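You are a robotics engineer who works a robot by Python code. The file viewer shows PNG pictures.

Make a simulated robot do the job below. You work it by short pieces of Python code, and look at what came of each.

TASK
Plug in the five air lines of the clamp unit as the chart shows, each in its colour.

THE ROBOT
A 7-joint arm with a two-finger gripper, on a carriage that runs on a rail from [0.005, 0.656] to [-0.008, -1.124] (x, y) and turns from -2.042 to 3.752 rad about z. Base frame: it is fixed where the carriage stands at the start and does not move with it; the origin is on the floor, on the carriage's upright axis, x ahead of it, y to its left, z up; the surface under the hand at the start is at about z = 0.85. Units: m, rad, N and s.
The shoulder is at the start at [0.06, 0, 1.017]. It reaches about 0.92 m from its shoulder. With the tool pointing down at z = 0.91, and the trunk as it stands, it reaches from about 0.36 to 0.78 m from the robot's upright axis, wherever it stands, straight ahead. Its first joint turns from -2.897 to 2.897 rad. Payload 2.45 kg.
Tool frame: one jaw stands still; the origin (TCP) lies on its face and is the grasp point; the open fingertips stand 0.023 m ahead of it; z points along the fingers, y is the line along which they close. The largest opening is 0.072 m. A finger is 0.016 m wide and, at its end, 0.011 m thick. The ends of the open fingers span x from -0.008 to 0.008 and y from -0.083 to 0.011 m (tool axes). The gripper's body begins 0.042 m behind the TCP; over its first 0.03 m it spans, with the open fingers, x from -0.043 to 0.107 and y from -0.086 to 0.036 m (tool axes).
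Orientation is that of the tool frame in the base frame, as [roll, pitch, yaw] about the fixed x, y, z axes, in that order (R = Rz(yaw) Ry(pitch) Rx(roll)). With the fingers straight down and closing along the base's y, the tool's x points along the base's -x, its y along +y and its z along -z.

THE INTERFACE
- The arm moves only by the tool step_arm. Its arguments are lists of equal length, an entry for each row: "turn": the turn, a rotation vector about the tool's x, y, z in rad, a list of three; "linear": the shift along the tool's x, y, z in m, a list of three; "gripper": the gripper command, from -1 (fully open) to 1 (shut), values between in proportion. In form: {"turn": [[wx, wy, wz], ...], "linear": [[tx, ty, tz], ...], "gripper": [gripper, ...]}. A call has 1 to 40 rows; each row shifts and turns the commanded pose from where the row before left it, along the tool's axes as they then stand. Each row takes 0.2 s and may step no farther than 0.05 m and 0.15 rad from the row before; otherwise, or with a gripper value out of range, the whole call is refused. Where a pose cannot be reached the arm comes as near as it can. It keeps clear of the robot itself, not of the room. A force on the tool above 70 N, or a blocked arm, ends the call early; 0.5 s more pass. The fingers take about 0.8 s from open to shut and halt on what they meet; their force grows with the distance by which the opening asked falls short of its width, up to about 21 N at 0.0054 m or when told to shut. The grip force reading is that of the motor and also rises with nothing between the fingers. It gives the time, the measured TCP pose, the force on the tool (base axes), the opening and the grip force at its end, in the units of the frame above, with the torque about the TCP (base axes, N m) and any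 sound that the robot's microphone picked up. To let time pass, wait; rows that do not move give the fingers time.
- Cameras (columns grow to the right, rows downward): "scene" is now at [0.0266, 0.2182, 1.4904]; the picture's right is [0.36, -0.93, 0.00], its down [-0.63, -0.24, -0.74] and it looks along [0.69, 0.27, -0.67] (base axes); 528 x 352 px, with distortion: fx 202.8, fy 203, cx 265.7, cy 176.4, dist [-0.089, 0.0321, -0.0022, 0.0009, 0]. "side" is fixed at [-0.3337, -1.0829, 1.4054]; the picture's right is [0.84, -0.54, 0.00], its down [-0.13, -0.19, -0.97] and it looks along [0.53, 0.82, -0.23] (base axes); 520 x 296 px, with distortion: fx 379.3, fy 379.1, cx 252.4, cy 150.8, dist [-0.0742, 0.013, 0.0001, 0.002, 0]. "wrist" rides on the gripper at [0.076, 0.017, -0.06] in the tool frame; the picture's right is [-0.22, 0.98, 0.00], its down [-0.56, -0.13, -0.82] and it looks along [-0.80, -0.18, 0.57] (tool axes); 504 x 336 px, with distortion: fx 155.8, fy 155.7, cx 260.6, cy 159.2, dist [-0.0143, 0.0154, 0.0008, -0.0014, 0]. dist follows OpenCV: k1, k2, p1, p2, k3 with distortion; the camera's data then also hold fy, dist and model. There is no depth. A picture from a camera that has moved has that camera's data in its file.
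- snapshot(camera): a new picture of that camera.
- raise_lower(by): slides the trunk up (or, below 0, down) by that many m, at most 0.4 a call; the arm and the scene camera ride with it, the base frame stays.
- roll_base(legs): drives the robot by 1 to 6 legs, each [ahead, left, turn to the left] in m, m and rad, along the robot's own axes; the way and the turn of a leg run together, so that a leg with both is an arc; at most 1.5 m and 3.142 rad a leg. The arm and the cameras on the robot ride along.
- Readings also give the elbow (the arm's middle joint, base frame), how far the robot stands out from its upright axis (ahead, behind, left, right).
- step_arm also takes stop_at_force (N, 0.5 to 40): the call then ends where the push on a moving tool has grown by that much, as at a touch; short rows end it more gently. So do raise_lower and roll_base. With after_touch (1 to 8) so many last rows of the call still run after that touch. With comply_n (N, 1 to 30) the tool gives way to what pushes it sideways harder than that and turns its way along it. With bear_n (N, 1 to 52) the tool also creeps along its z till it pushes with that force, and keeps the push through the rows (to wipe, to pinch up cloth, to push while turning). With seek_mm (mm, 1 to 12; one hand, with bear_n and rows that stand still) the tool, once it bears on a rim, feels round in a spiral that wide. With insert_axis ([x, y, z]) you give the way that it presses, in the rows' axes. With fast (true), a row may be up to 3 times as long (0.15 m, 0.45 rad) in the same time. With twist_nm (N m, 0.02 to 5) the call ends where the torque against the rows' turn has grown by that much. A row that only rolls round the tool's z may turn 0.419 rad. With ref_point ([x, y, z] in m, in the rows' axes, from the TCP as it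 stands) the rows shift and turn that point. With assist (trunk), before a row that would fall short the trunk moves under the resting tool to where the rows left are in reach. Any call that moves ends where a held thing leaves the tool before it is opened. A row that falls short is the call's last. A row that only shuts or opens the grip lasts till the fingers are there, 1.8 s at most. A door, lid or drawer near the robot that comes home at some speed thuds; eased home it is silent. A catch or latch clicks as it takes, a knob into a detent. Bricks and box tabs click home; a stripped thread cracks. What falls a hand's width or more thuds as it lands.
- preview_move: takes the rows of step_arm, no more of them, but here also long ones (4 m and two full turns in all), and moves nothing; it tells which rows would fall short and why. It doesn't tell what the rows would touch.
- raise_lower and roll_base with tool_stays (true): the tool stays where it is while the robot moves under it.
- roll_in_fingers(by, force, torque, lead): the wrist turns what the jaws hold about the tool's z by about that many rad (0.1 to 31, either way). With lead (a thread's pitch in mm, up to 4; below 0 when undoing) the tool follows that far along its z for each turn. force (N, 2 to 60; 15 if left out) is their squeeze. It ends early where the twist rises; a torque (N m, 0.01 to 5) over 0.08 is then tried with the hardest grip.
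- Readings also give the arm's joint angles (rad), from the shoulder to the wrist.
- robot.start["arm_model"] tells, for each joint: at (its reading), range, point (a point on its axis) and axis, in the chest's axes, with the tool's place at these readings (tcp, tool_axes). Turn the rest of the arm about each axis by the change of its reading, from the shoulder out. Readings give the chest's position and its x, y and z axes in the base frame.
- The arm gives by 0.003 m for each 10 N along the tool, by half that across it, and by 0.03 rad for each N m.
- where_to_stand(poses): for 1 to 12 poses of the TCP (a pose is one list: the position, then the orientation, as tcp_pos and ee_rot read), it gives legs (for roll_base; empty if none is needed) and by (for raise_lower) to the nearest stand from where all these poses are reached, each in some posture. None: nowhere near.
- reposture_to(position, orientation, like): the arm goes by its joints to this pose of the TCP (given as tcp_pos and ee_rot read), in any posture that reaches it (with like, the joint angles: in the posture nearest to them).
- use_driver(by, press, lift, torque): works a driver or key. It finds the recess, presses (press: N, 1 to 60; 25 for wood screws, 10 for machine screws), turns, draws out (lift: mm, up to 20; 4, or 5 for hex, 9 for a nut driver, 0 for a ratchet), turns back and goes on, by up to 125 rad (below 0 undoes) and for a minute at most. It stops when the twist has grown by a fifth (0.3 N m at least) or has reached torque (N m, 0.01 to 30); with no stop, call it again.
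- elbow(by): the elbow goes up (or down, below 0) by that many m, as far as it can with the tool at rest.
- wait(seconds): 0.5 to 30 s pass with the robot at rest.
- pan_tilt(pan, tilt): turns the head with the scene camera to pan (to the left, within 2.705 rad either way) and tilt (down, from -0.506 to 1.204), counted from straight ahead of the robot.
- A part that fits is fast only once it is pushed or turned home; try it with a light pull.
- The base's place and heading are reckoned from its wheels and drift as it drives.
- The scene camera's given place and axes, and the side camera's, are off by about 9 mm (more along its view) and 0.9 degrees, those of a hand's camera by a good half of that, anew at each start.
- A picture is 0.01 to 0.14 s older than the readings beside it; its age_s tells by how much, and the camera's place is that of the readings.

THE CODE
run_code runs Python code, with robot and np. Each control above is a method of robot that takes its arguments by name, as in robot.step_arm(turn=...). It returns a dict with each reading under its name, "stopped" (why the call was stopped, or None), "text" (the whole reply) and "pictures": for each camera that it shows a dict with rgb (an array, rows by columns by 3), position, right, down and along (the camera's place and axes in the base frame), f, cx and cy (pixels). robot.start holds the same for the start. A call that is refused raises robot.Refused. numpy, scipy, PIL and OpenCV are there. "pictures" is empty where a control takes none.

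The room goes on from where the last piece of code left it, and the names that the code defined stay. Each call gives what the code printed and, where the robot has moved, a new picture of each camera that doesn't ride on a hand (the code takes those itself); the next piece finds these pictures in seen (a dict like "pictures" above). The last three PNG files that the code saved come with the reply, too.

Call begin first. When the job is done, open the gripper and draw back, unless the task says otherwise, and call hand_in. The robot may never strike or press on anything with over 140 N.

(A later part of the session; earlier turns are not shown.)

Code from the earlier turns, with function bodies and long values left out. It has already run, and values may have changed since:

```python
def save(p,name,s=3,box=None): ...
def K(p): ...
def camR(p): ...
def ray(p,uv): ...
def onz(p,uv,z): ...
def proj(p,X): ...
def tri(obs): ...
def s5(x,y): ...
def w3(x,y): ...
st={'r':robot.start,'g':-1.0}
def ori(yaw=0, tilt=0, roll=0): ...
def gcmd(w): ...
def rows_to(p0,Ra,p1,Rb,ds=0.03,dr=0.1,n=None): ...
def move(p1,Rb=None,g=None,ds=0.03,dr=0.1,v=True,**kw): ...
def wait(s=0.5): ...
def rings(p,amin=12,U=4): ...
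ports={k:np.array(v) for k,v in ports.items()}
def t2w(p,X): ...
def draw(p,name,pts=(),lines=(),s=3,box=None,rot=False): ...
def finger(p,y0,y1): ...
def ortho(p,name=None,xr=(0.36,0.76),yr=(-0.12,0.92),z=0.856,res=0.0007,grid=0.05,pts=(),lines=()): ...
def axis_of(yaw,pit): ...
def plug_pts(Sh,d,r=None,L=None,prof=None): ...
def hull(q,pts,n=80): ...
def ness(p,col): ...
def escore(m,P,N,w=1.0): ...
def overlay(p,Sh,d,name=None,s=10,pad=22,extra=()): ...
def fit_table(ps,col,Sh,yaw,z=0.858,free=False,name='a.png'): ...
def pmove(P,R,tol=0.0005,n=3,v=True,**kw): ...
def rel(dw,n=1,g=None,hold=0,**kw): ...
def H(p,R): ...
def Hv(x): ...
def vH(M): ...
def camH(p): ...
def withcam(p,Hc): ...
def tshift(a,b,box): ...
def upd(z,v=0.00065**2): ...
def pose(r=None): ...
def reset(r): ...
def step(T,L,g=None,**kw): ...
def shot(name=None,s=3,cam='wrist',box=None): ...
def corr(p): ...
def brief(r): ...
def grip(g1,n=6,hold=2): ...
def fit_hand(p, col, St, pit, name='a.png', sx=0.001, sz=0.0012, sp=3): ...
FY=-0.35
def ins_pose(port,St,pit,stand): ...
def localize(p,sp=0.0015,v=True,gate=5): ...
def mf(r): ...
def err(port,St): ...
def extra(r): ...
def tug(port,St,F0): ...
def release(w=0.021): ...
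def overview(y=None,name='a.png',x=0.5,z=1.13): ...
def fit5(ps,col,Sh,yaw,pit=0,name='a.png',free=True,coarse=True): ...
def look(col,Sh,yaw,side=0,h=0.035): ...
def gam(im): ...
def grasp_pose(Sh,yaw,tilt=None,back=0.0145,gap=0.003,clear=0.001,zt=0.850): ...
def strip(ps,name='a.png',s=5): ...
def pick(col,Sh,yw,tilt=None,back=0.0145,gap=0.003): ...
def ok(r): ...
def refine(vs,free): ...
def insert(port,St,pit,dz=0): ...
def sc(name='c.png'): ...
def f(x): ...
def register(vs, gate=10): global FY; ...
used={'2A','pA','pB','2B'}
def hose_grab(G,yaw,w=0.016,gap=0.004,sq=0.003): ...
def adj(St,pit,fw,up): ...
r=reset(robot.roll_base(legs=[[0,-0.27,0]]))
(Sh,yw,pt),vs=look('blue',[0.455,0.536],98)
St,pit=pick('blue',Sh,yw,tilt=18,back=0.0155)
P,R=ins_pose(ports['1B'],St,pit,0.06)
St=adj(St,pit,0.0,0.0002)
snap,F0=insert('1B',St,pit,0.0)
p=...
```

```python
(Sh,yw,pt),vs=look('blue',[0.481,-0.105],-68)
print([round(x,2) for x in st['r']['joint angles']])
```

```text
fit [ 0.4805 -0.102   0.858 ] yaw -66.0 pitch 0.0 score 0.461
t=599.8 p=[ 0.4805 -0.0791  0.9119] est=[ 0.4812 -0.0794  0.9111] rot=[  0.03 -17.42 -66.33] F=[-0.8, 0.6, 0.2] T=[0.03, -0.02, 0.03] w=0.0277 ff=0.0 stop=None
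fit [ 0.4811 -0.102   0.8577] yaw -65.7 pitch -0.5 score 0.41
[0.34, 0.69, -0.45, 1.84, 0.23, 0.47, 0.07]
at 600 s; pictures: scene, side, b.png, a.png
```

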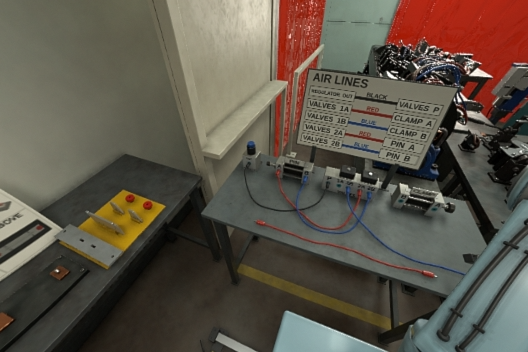

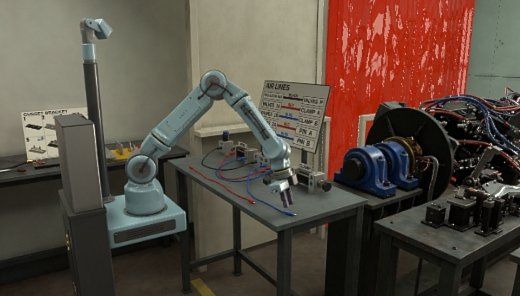

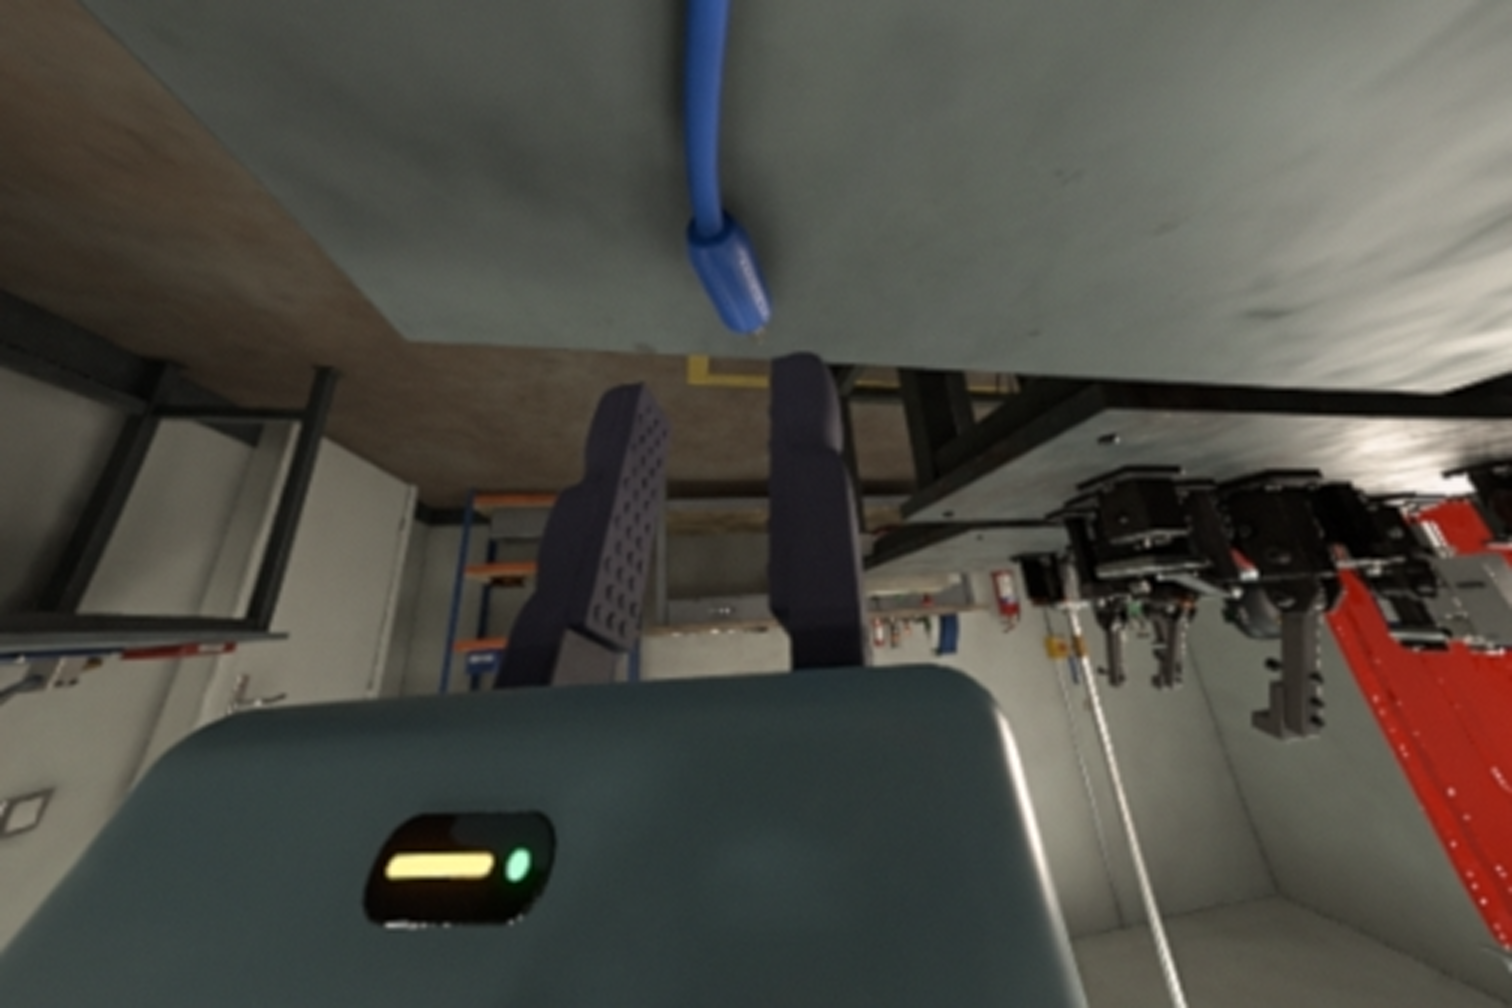

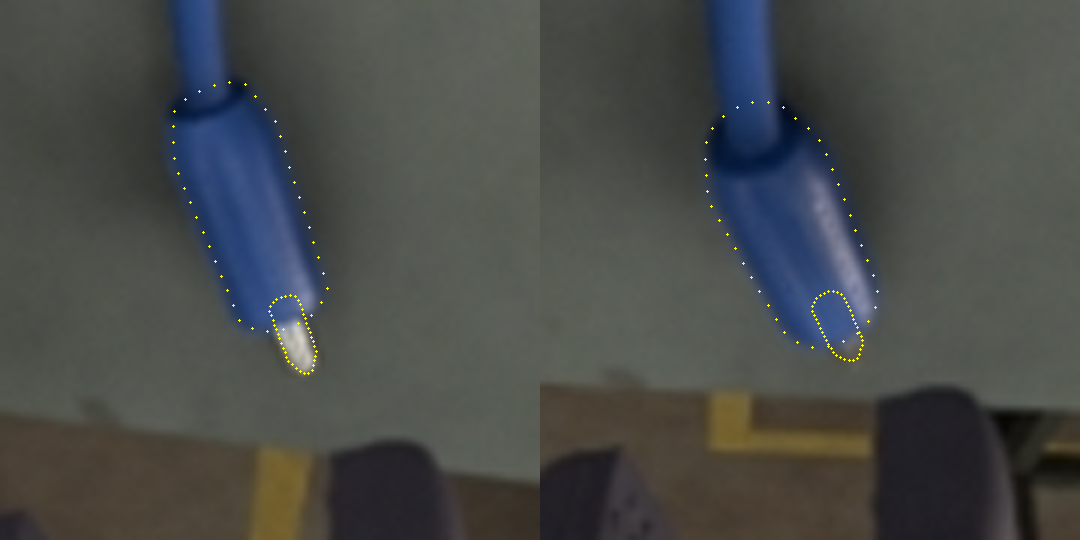

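```python
St,pit=pick('blue',Sh,yw,tilt=17,back=0.015)
ok(rel([0,0.01,0.04],n=8))
ok(move([0.58,-0.01,0.94],ori(-55,pit),ds=0.01,dr=0.05))
ok(move([0.615,0.10,0.945],ori(-20,pit),ds=0.01,dr=0.05))
P,R=ins_pose(ports['cB'],St,pit,0.045)
ok(move(P+[0,0,0.02],R,ds=0.01,dr=0.05));ok(move(P,R,ds=0.008,stop_at_force=4));wait();p=shot('b.png')
localize(p);print(err('cB',St));fit_hand(p,'blue',St,pit,name='c.png')
```

```text
touch [0.4806, -0.0785, 0.8742] [0.7, -0.1, -0.1] [0.02, 0.01, 0.02] True
width 0.0139 7.6 [ 0.04 -0.13  0.05]
width 0.0135 20.6 [0.11 0.02 0.  ]
St [-0.0143 -0.0067  0.0225] 16.89951063846398
lift 0.0135 None
wait 0.0135 None
t=614.4 p=[ 0.5799 -0.0099  0.9394] est=[ 0.5799 -0.0099  0.9396] rot=[ -0.15 -16.79 -55.21] F=[-0.2, -0.2, -0.1] T=[0.0, 0.0, 0.0] w=0.0135 ff=20.3 stop=None
t=617.6 p=[0.6172 0.1002 0.9461] est=[0.6164 0.1001 0.9457] rot=[ -0.09 -17.13 -20.14] F=[-0.1, -0.3, 0.5] T=[-0.03, 0.03, -0.03] w=0.0135 ff=20.5 stop=None
t=619.7 p=[0.6246 0.1697 0.9337] est=[0.6254 0.17   0.9332] rot=[ -0.03 -16.73  -0.49] F=[-1.1, -0.3, -0.6] T=[0.0, -0.02, -0.04] w=0.0135 ff=20.5 stop=None
t=620.9 p=[0.6268 0.169  0.9121] est=[0.6268 0.1699 0.9121] rot=[  0.26 -17.13  -0.03] F=[0.5, 0.2, 0.2] T=[0.01, 0.02, 0.02] w=0.0135 ff=20.3 stop=None
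loc ['cA', '2A'] dx mm [ 0.44 -0.3  -0.09] rot [-0.8  0.   0.2] res [ 0.1  0.8 -0.1 -0.6]
[-44.7618   0.1303   0.0123]
hand fit [-0.0134 -0.0067  0.0212] pit 15.3 [-1.2503 -0.5094 -1.5847] 0.205
at 621 s; pictures: scene, side, a.png, b.png, c.png
```

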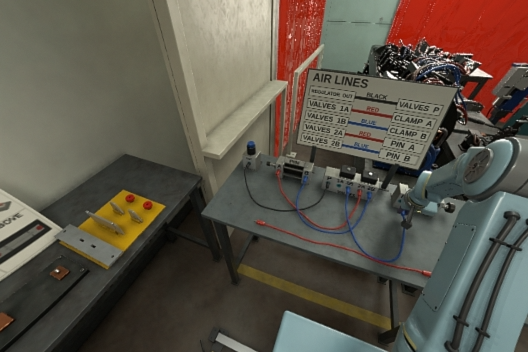

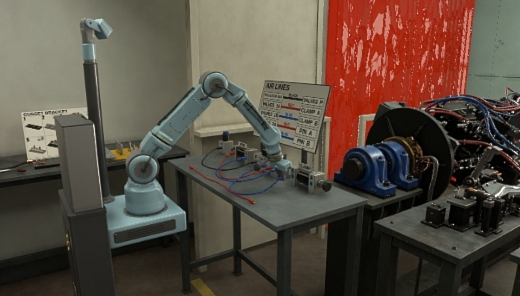

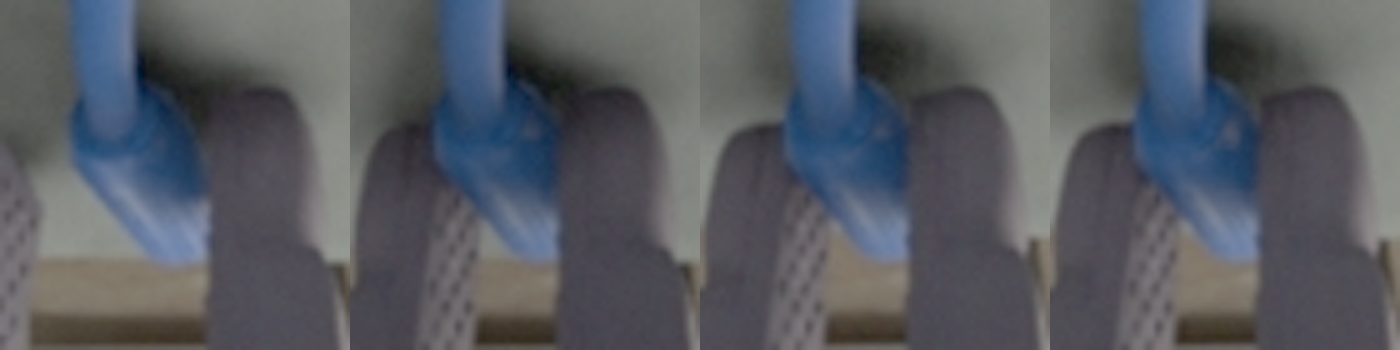

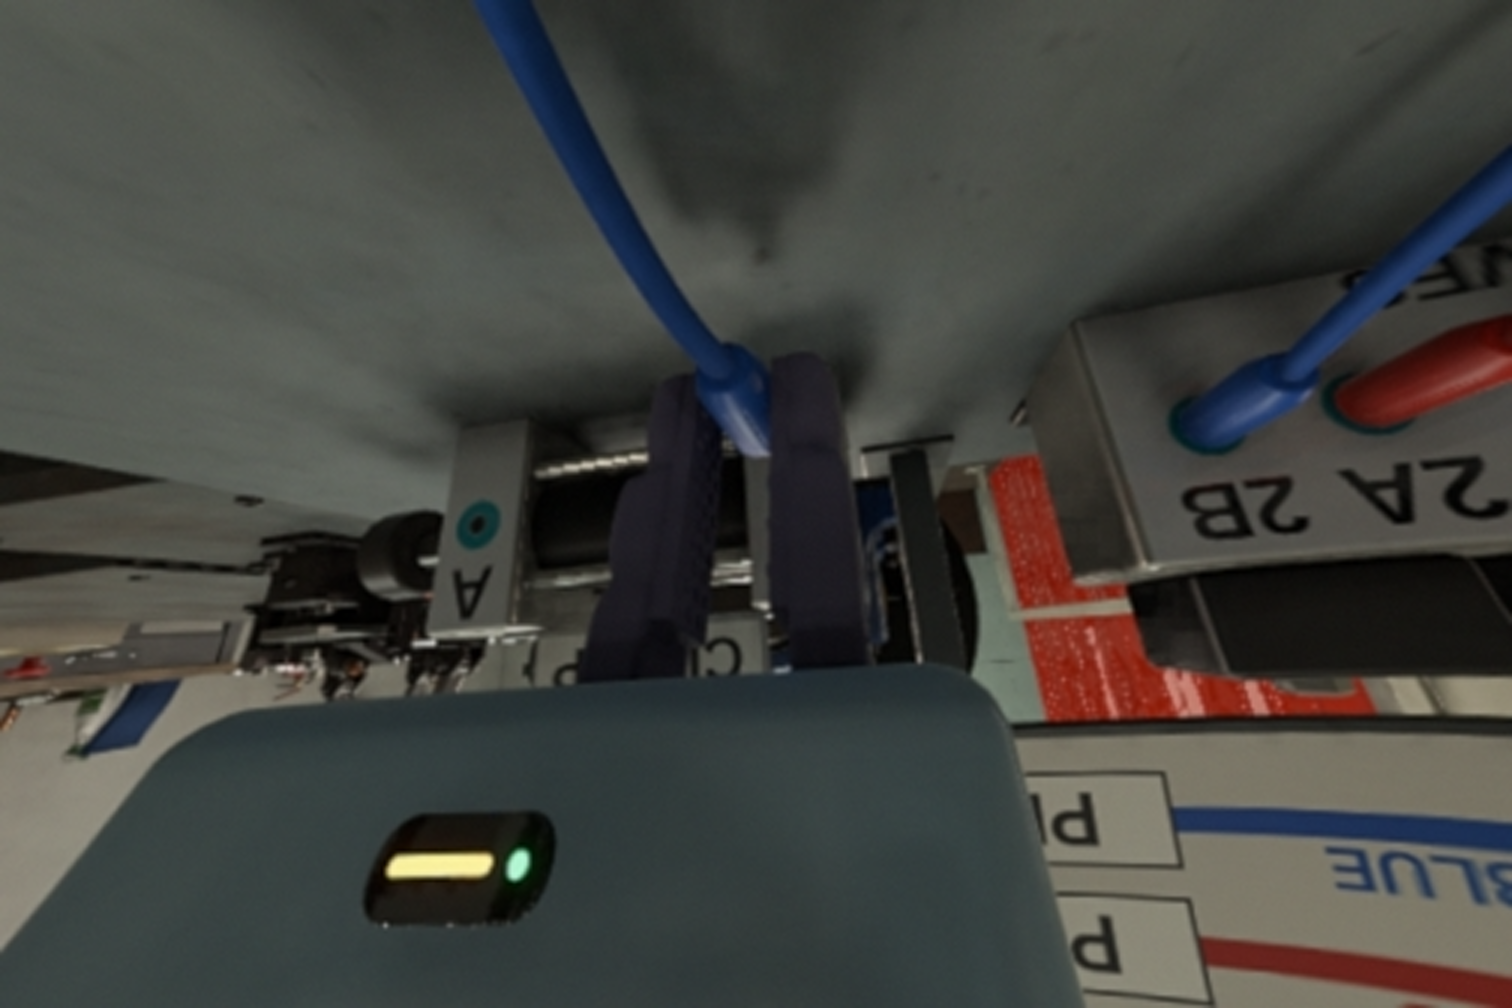

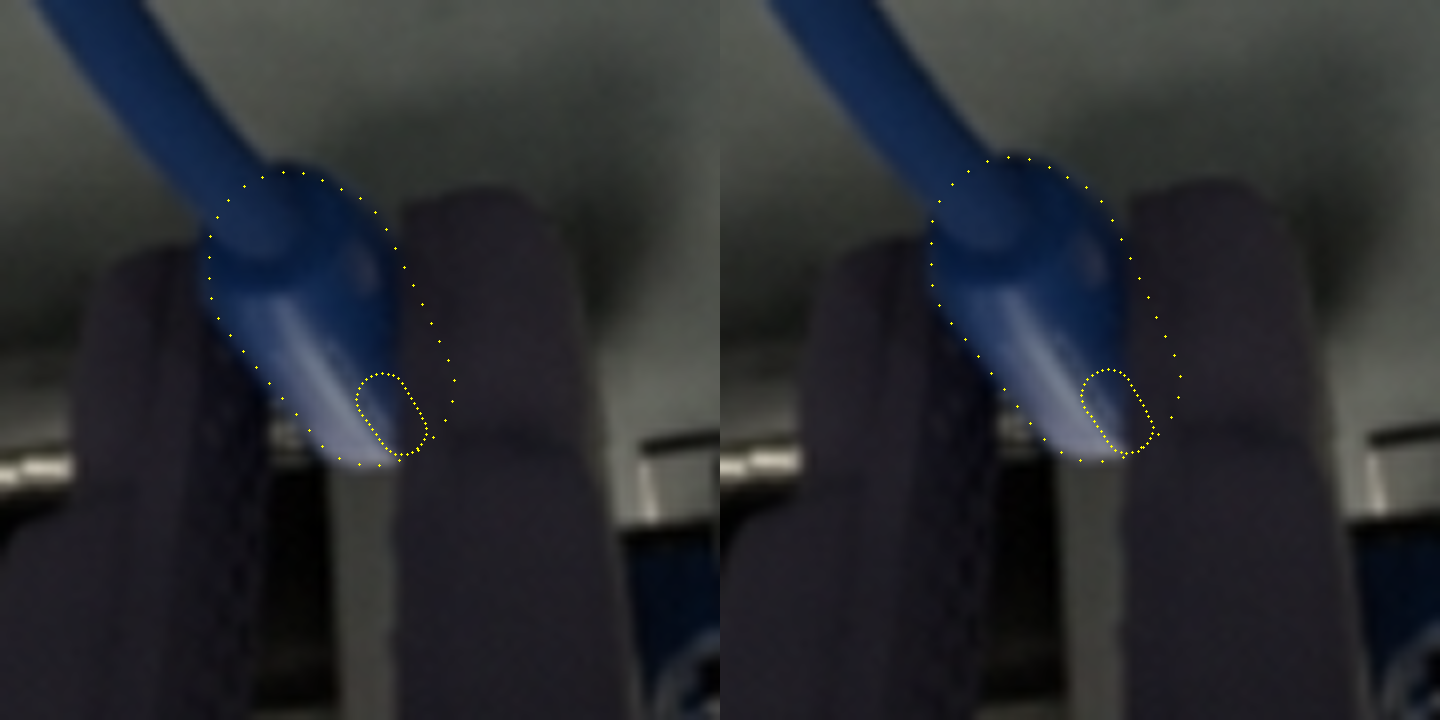

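```python
St=adj(St,pit,-0.001,0.0001)
snap,F0=insert('cB',St,pit,0.0);print(snap,st['r']['ft_torque'])
if snap:
    tug('cB',St,F0);release();used.add('cB');wait();shot('b.png')
    p=overview(0.42,x=0.46)
```

```text
loc ['cA'] dx mm [ 0.01 -0.06  0.21] rot [-0. -0. -0.] res [-0.  0.]
[-22.1   0.5   0.2]
loc ['cA'] dx mm [ 0.25  0.36 -0.5 ] rot [0. 0. 0.] res [ 0.1 -0.1]
[-18.    0.4  -0.7]
loc ['cA'] dx mm [0.43 0.25 0.28] rot [-0. -0.  0.] res [0.1 0.1]
start [-13.6   0.2   0.5] [-0.34 -0.02 -0.2 ]
0 [-12.6   0.5   0.4] [ 0.13 -0.12  0.08] {}
1 [-11.3   0.2   0.4] [0.   0.99 0.22] {}
2 [-10.    0.1   0.3] [-1.49  2.23  0.28] {}
3 [-9.6  0.1  0.3] [-2.68  1.45  0.06] {}
4 [-8.7  0.3  0.5] [-4.19  2.64  0.44] {}
5 [-7.4  0.6  0.3] [-3.36  2.82  0.48] {}
6 [-6.7  0.7  0.4] [-5.6   1.61  0.9 ] {}
7 [-5.9  0.5  0.6] [-8.26  2.32  1.44] {}
8 [-5.   0.5  0.6] [-11.01   2.06   1.26] {}
9 [-4.7  1.   0.7] [-12.91   1.51   0.85] {}
10 [-1.9  0.7  0.5] [-9.9   1.24  0.23] {'heard': 'snap'}
11 [-0.5  0.4  0.5] [-9.98  2.07  0.43] {}
12 [-0.3  0.2  0.5] [-12.06   1.96   0.49] {}
13 [0.1 0.1 0.3] [-18.68   2.91   1.43] {}
True [0.07, 0.27, -0.09]
tug 6 [ 5.69  1.09 -2.02] [-0.3  0.3  0.3] {}
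[3.19 0.96 0.  ]
t=649.3 p=[0.6325 0.1715 0.9845] est=[0.6338 0.1721 0.983 ] rot=[  0.03 -17.02   0.15] F=[0.0, -0.3, 1.1] T=[0.02, 0.0, -0.02] w=0.0209 ff=0.2 stop=None
t=652.6 p=[0.4587 0.4196 1.1304] est=[0.4592 0.4198 1.1302] rot=[ 0.03 19.54 -0.32] F=[-0.6, 0.1, 0.2] T=[0.02, -0.01, 0.03] w=0.072 ff=0.0 stop=None
at 653 s; pictures: scene, side, b.png, a.png
```

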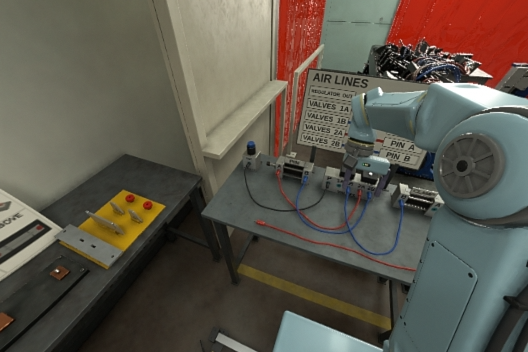

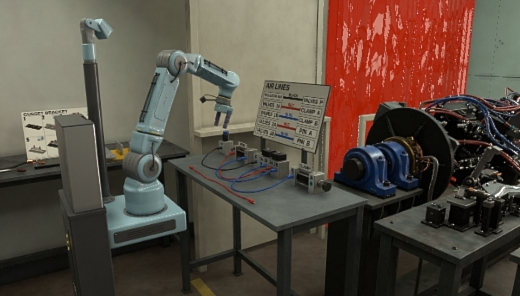

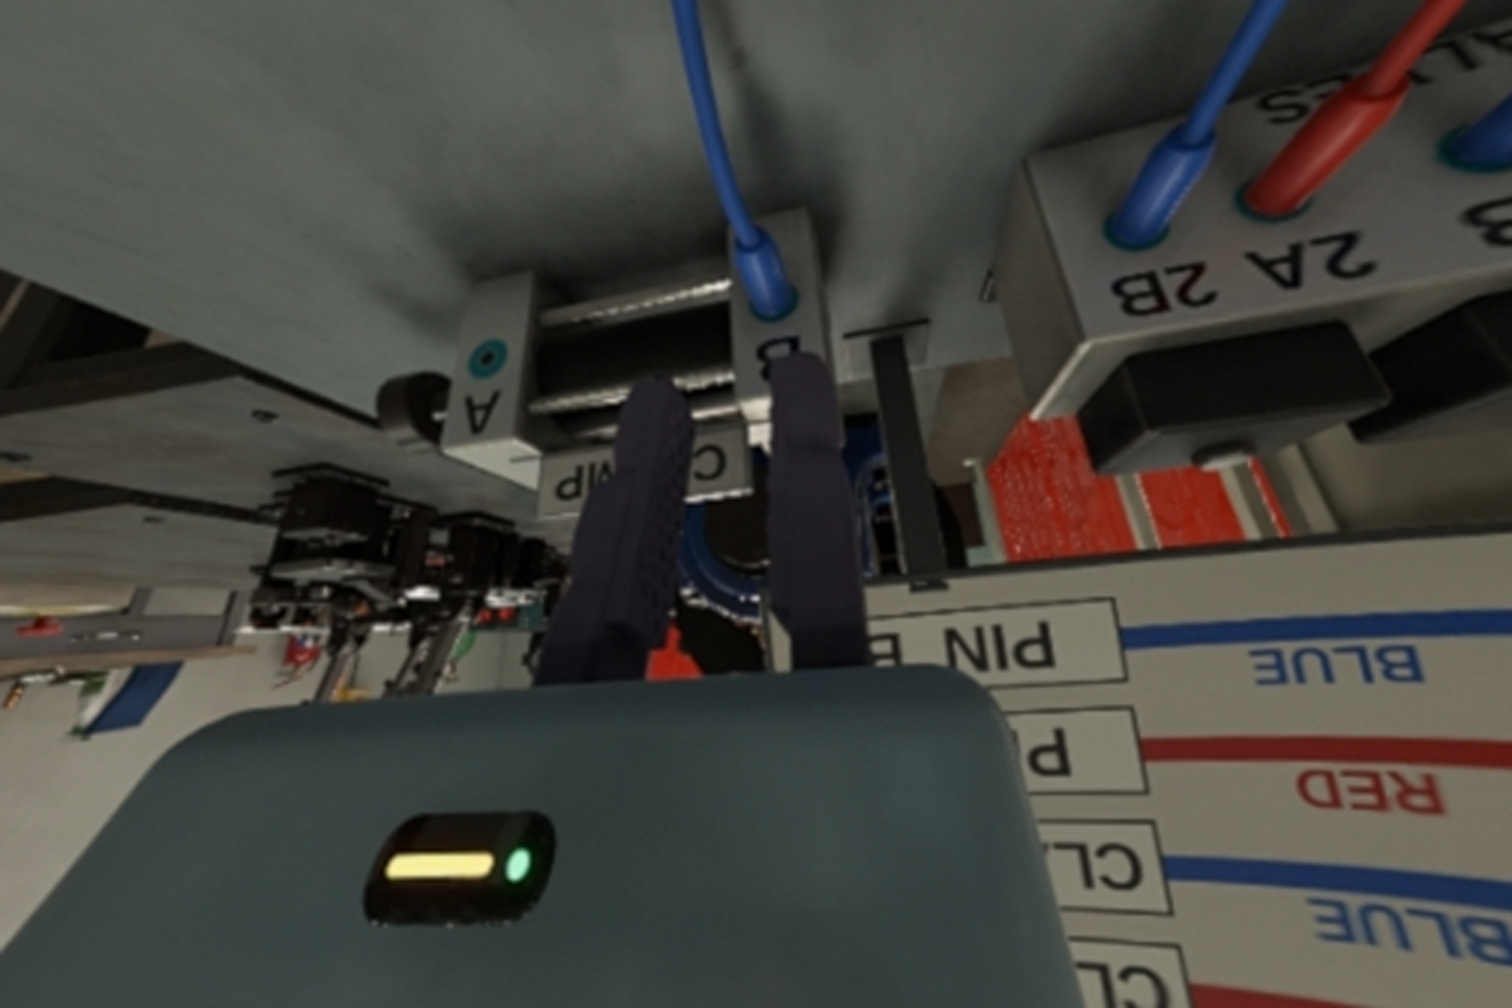

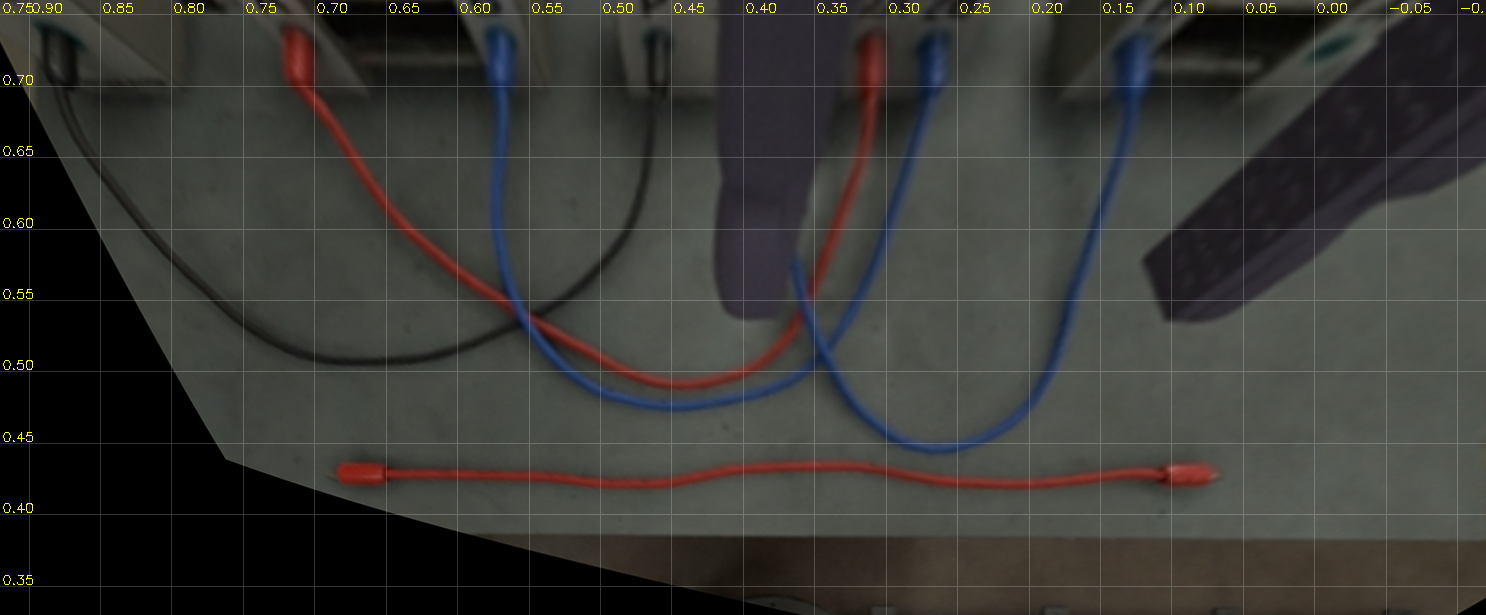

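```python
move([0.47,0.2,1.05],ori(-50,0))
(Sh,yw,pt),vs=look('red',[0.427,0.076],-90)
print([round(x,2) for x in st['r']['joint angles']])
```

```text
t=655.5 p=[0.47   0.2005 1.0475] est=[0.47   0.2003 1.0485] rot=[ -0.15   0.11 -49.94] F=[-0.7, -0.1, -0.4] T=[0.01, -0.01, 0.01] w=0.072 ff=0.0 stop=None
fit [0.4263 0.0769 0.858 ] yaw -89.3 pitch 0.0 score 0.54
t=659.7 p=[0.4362 0.0963 0.9105] est=[0.4362 0.0966 0.9104] rot=[ -0.09 -16.9  -89.13] F=[0.9, 0.6, 0.4] T=[-0.02, 0.01, -0.02] w=0.028 ff=0.0 stop=None
fit [0.4262 0.077  0.858 ] yaw -89.7 pitch 0.0 score 0.516
[-0.19, 0.56, -0.65, 2.21, 0.06, 0.41, 0.93]
at 660 s; pictures: scene, side, b.png, a.png
```

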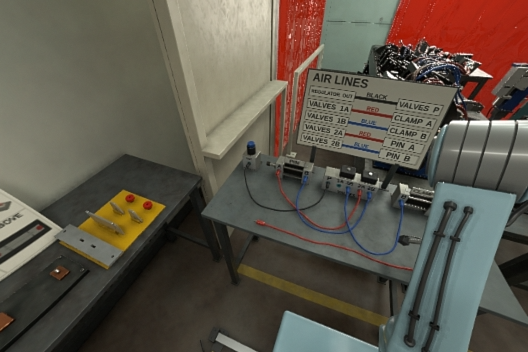

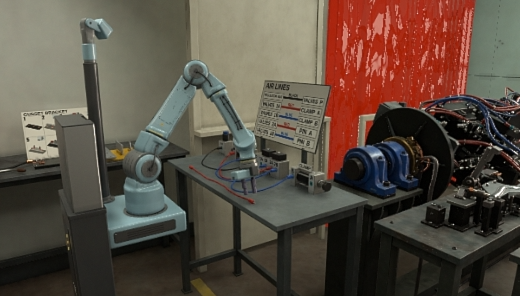

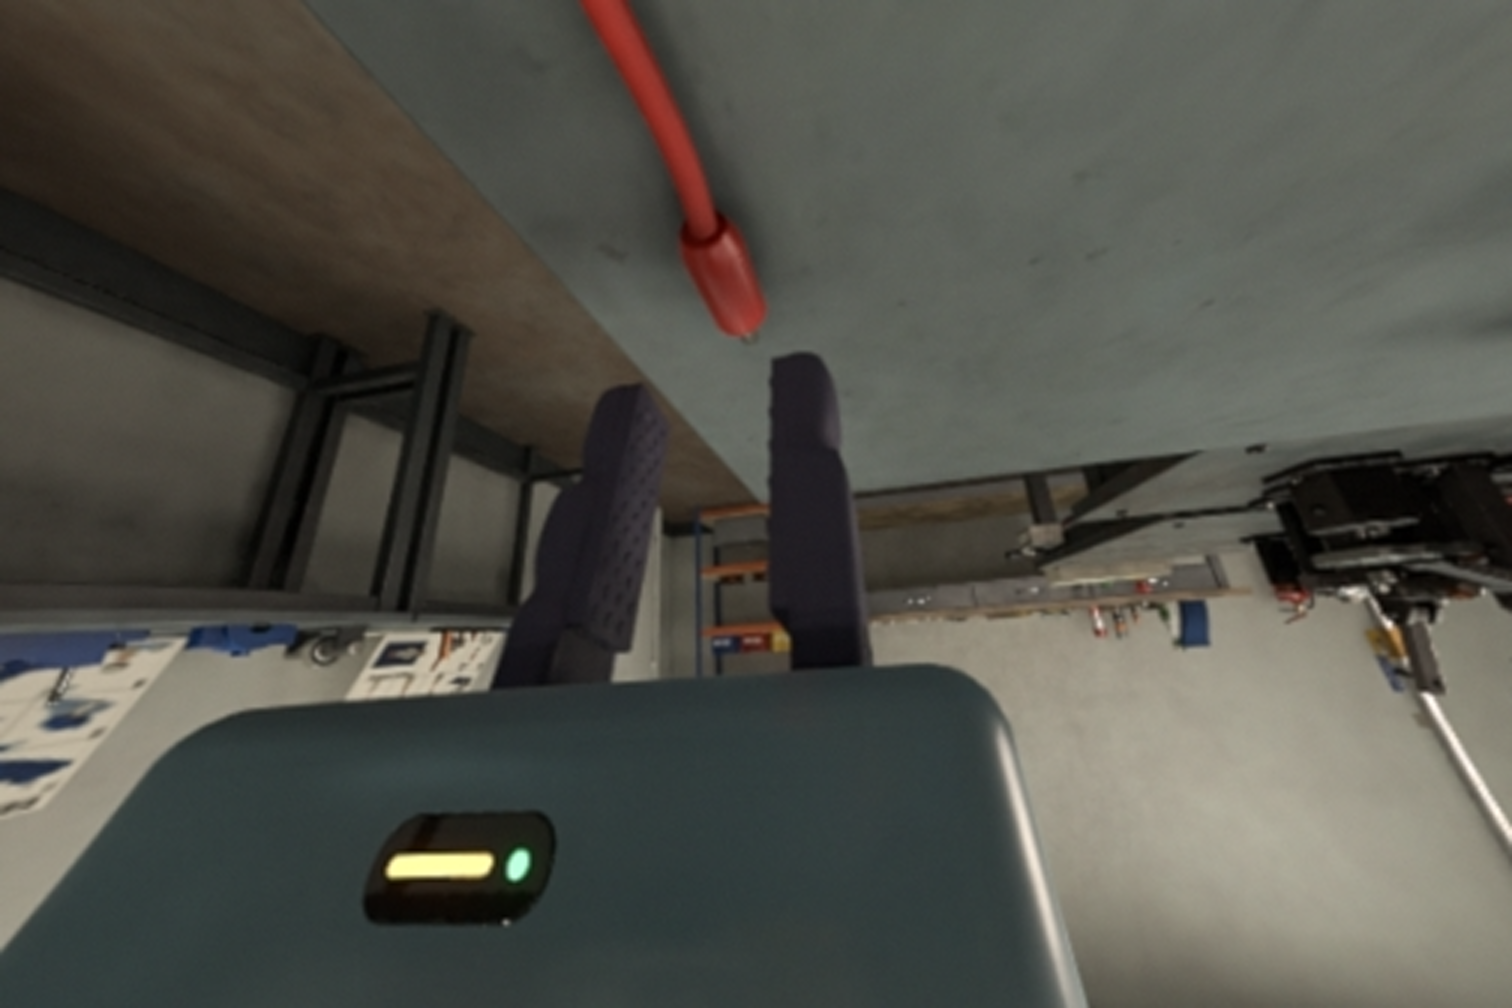

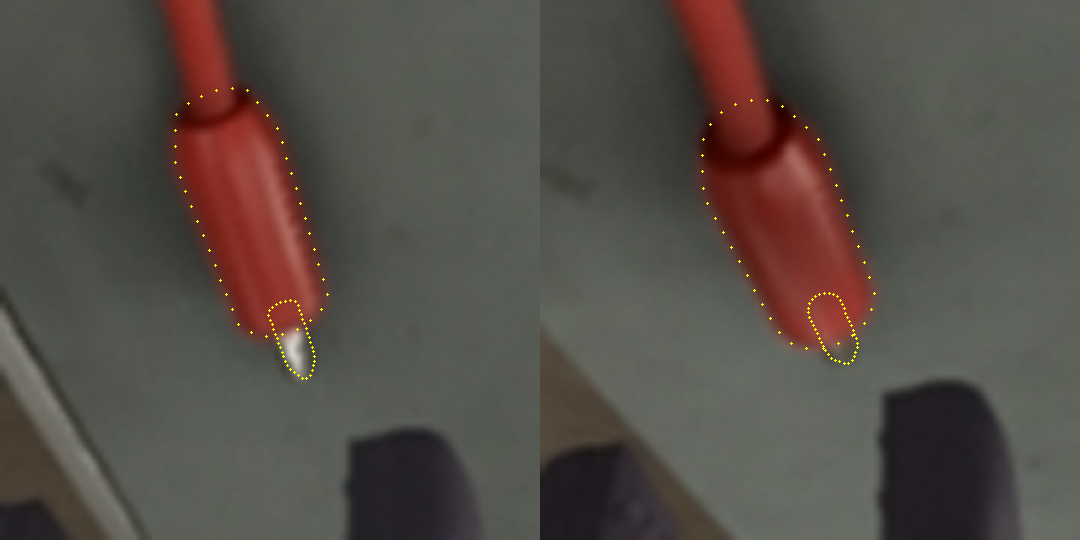

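```python
St,pit=pick('red',Sh,yw,tilt=17,back=0.0145)
ok(rel([0,0,0.04],n=8))
ok(move([0.45,0.09,0.97],ori(-85,pit),ds=0.01,dr=0.05))
ok(move([0.56,0.06,0.96],ori(-45,pit),ds=0.01,dr=0.05))
P,R=ins_pose(ports['cA'],St,pit,0.045)
ok(move(P+[0,0,0.02],R,ds=0.01,dr=0.05));ok(move(P,R,ds=0.008,stop_at_force=4));wait();p=shot('b.png')
localize(p);print(err('cA',St));fit_hand(p,'red',St,pit,name='c.png')
save(shot(cam='scene'),'d.png',6,(220,150,450,300))
```

```text
touch [0.4367, 0.0973, 0.8754] [-0.1, -0.8, 0.9] [-0.02, -0.02, 0.0] True
width 0.0142 7.5 [-0.07 -0.09  0.02]
width 0.0137 20.3 [ 0.09 -0.01  0.01]
St [-0.0139 -0.0069  0.0225] 17.24749556224346
lift 0.0137 None
wait 0.0137 None
t=673.7 p=[0.4509 0.0899 0.9693] est=[0.4504 0.09   0.9697] rot=[ -0.03 -17.3  -85.18] F=[-0.3, 1.0, 0.1] T=[-0.04, 0.02, -0.01] w=0.0137 ff=20.7 stop=None
t=677.2 p=[0.5608 0.0605 0.9603] est=[0.5605 0.0603 0.9602] rot=[  0.03 -17.19 -44.61] F=[-1.1, -0.1, 0.0] T=[0.02, -0.01, -0.04] w=0.0137 ff=21.0 stop=None
t=680.7 p=[0.6265 0.0457 0.9313] est=[0.6269 0.0454 0.9314] rot=[  0.03 -17.3   -0.38] F=[0.0, -0.7, 0.3] T=[0.03, -0.01, -0.04] w=0.0137 ff=20.4 stop=None
t=682.1 p=[0.6288 0.0453 0.9118] est=[0.6281 0.0451 0.9116] rot=[  0.03 -17.3   -0.49] F=[0.4, -0.6, -1.0] T=[0.01, -0.01, -0.05] w=0.0137 ff=20.6 stop=None
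no rings
[-44.6848   0.4707  -0.3447]
hand fit [-0.0134 -0.0069  0.0213] pit 16.9 [-0.8474 -0.9053 -0.3734] 0.268
at 683 s; pictures: scene, side, b.png, c.png, d.png
```

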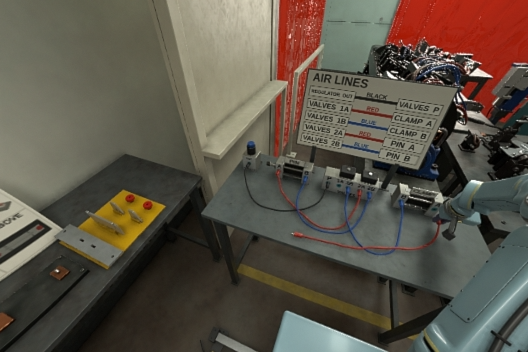

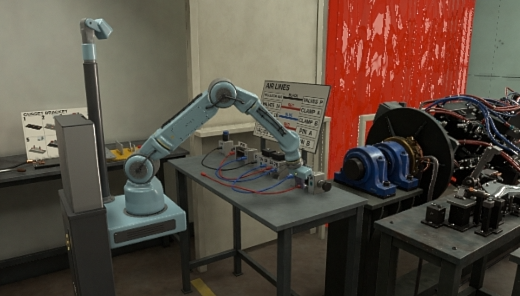

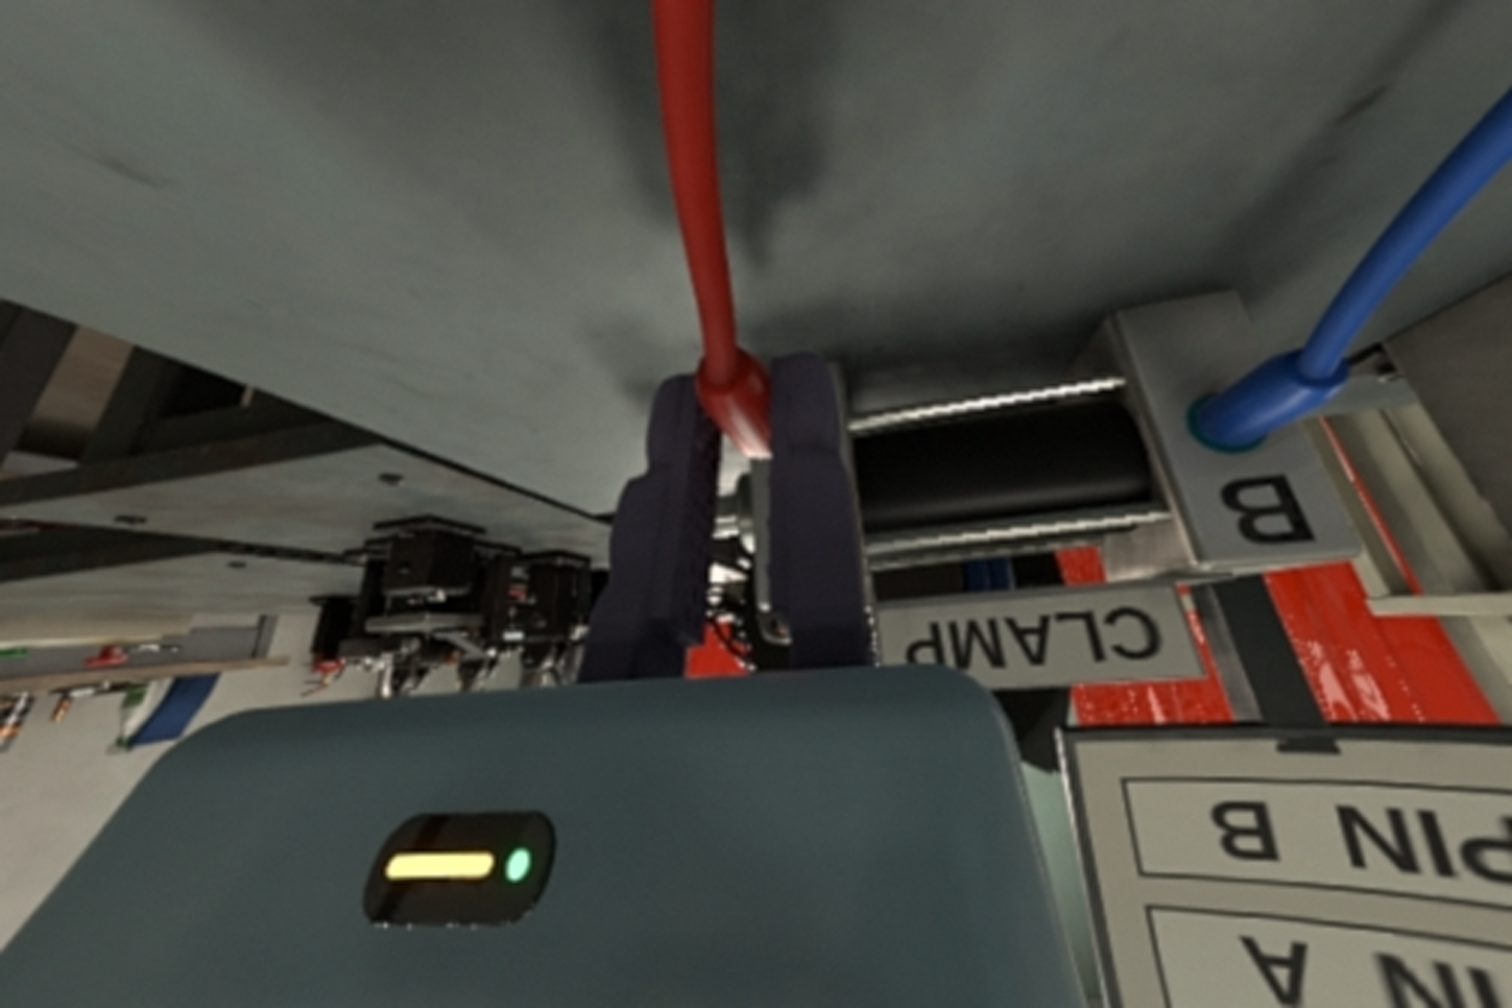

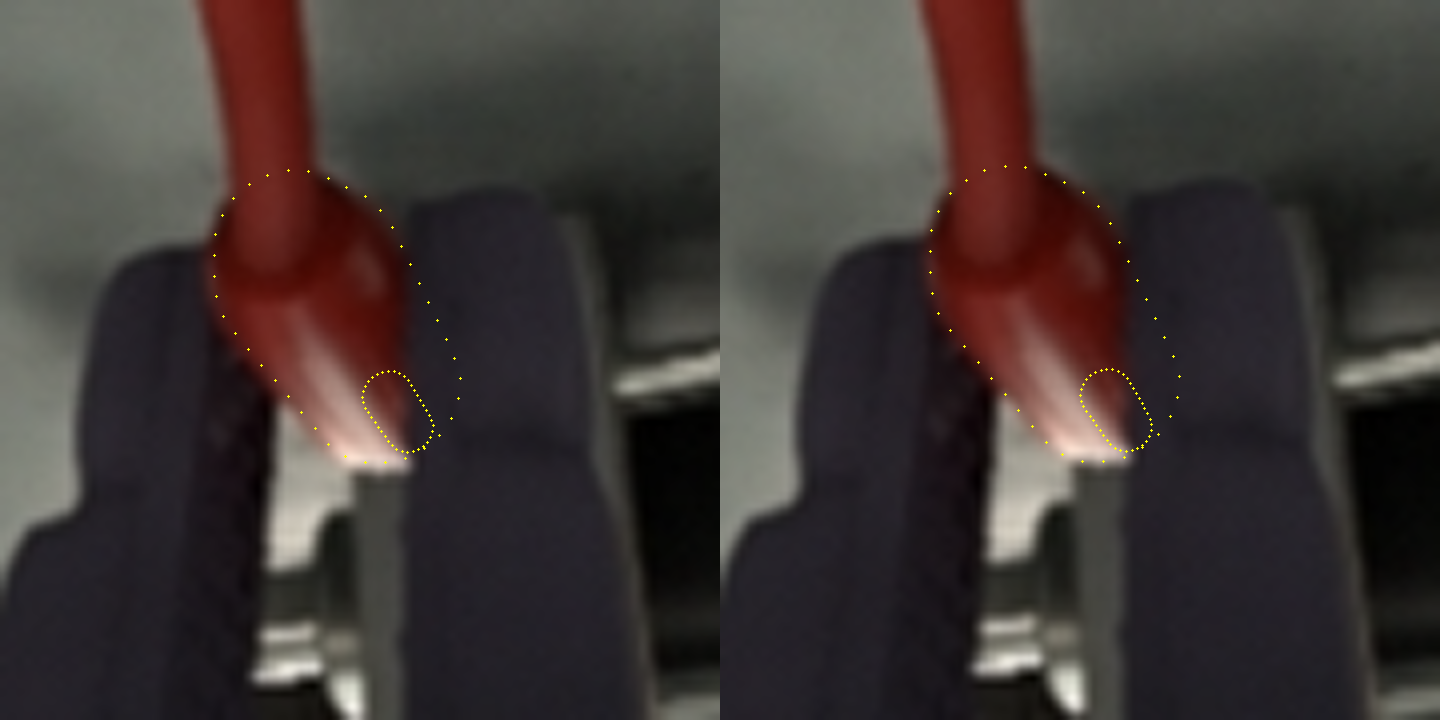

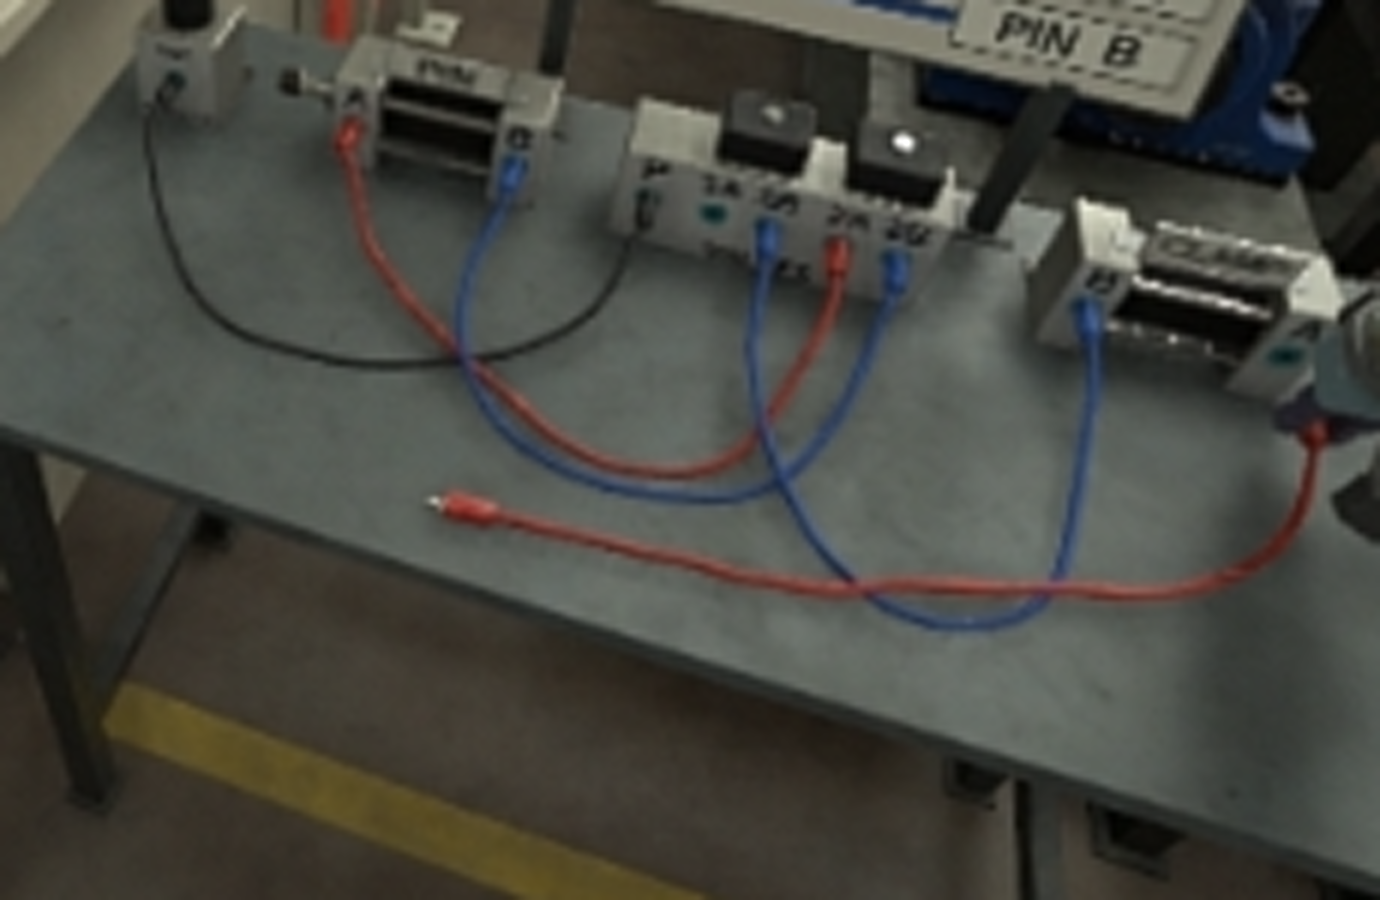

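```python
St=adj(St,pit,-0.0003,0.0003)
P,R=ins_pose(ports['cA'],St,pit,0.03)
ok(move(P+[0,-0.032,0],R,ds=0.008));wait();p=shot();localize(p);print(err('cA',St))
snap,F0=insert('cA',St,pit,0.0);print(snap,st['r']['ft_torque'])
if snap:
    tug('cA',St,F0);release();used.add('cA');wait();shot('b.png')
    p=overview(0.36,x=0.46)
```

```text
t=683.9 p=[0.6425 0.0114 0.9109] est=[0.6427 0.0123 0.9111] rot=[  0.09 -17.13   0.03] F=[0.1, -0.4, 0.0] T=[0.0, -0.01, 0.01] w=0.0137 ff=21.6 stop=None
loc ['cA'] dx mm [-0.02 -2.08 -0.53] rot [-0.   0.  -0.1] res [-0.2 -0. ]
[-30.1697 -34.6818  -0.3746]
no rings
[-21.8   0.6  -0.2]
no rings
[-18.1   0.7  -0.5]
no rings
start [-14.5   0.4   0. ] [-0.01 -0.09 -0.17]
no rings
0 [-12.9   0.6   0.1] [-0.07  2.05  0.49] {}
no rings
1 [-11.7   1.8   1.7] [-1.41  2.21  0.06] {}
no rings
2 [-11.9   1.9   0.4] [-2.53  2.48  1.75] {}
no rings
3 [-10.3   1.8   1.5] [-4.85  4.09  1.5 ] {}
no rings
4 [-9.3  2.2  0.3] [-3.58  3.57 -0.01] {}
no rings
5 [-7.7  2.3  1. ] [-5.72  3.54  2.29] {}
no rings
6 [-7.4  2.   0.8] [-7.69  3.83  0.1 ] {}
no rings
7 [-6.7  2.   1.7] [-11.49   4.83   0.32] {}
no rings
8 [-4.7  3.2 -0.9] [-12.93   5.43   0.32] {}
no rings
9 [-3.2  1.5  1.4] [-10.1    4.71   0.47] {'heard': 'snap'}
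no rings
10 [-2.9  2.2  0.5] [-10.05   3.63   1.06] {}
no rings
11 [-2.7  2.2  1.2] [-15.13   5.37   0.82] {}
True [0.09, 0.21, -0.08]
no rings
tug 5 [ 4.8   2.09 -0.52] [-2.3  1.9  0.8] {}
[ 2.39  2.22 -0.81]
t=710.1 p=[0.6322 0.0475 0.9818] est=[0.6317 0.0478 0.9823] rot=[  0.03 -17.25   0.21] F=[-0.2, -0.7, -0.4] T=[0.03, 0.02, 0.01] w=0.0213 ff=0.2 stop=None
t=713.6 p=[0.463  0.3615 1.1288] est=[0.463  0.3615 1.1288] rot=[-0.15 20.45 -0.61] F=[0.8, 1.0, 0.0] T=[0.0, 0.0, 0.0] w=0.0716 ff=0.2 stop=None
at 714 s; pictures: scene, side, b.png, a.png
```

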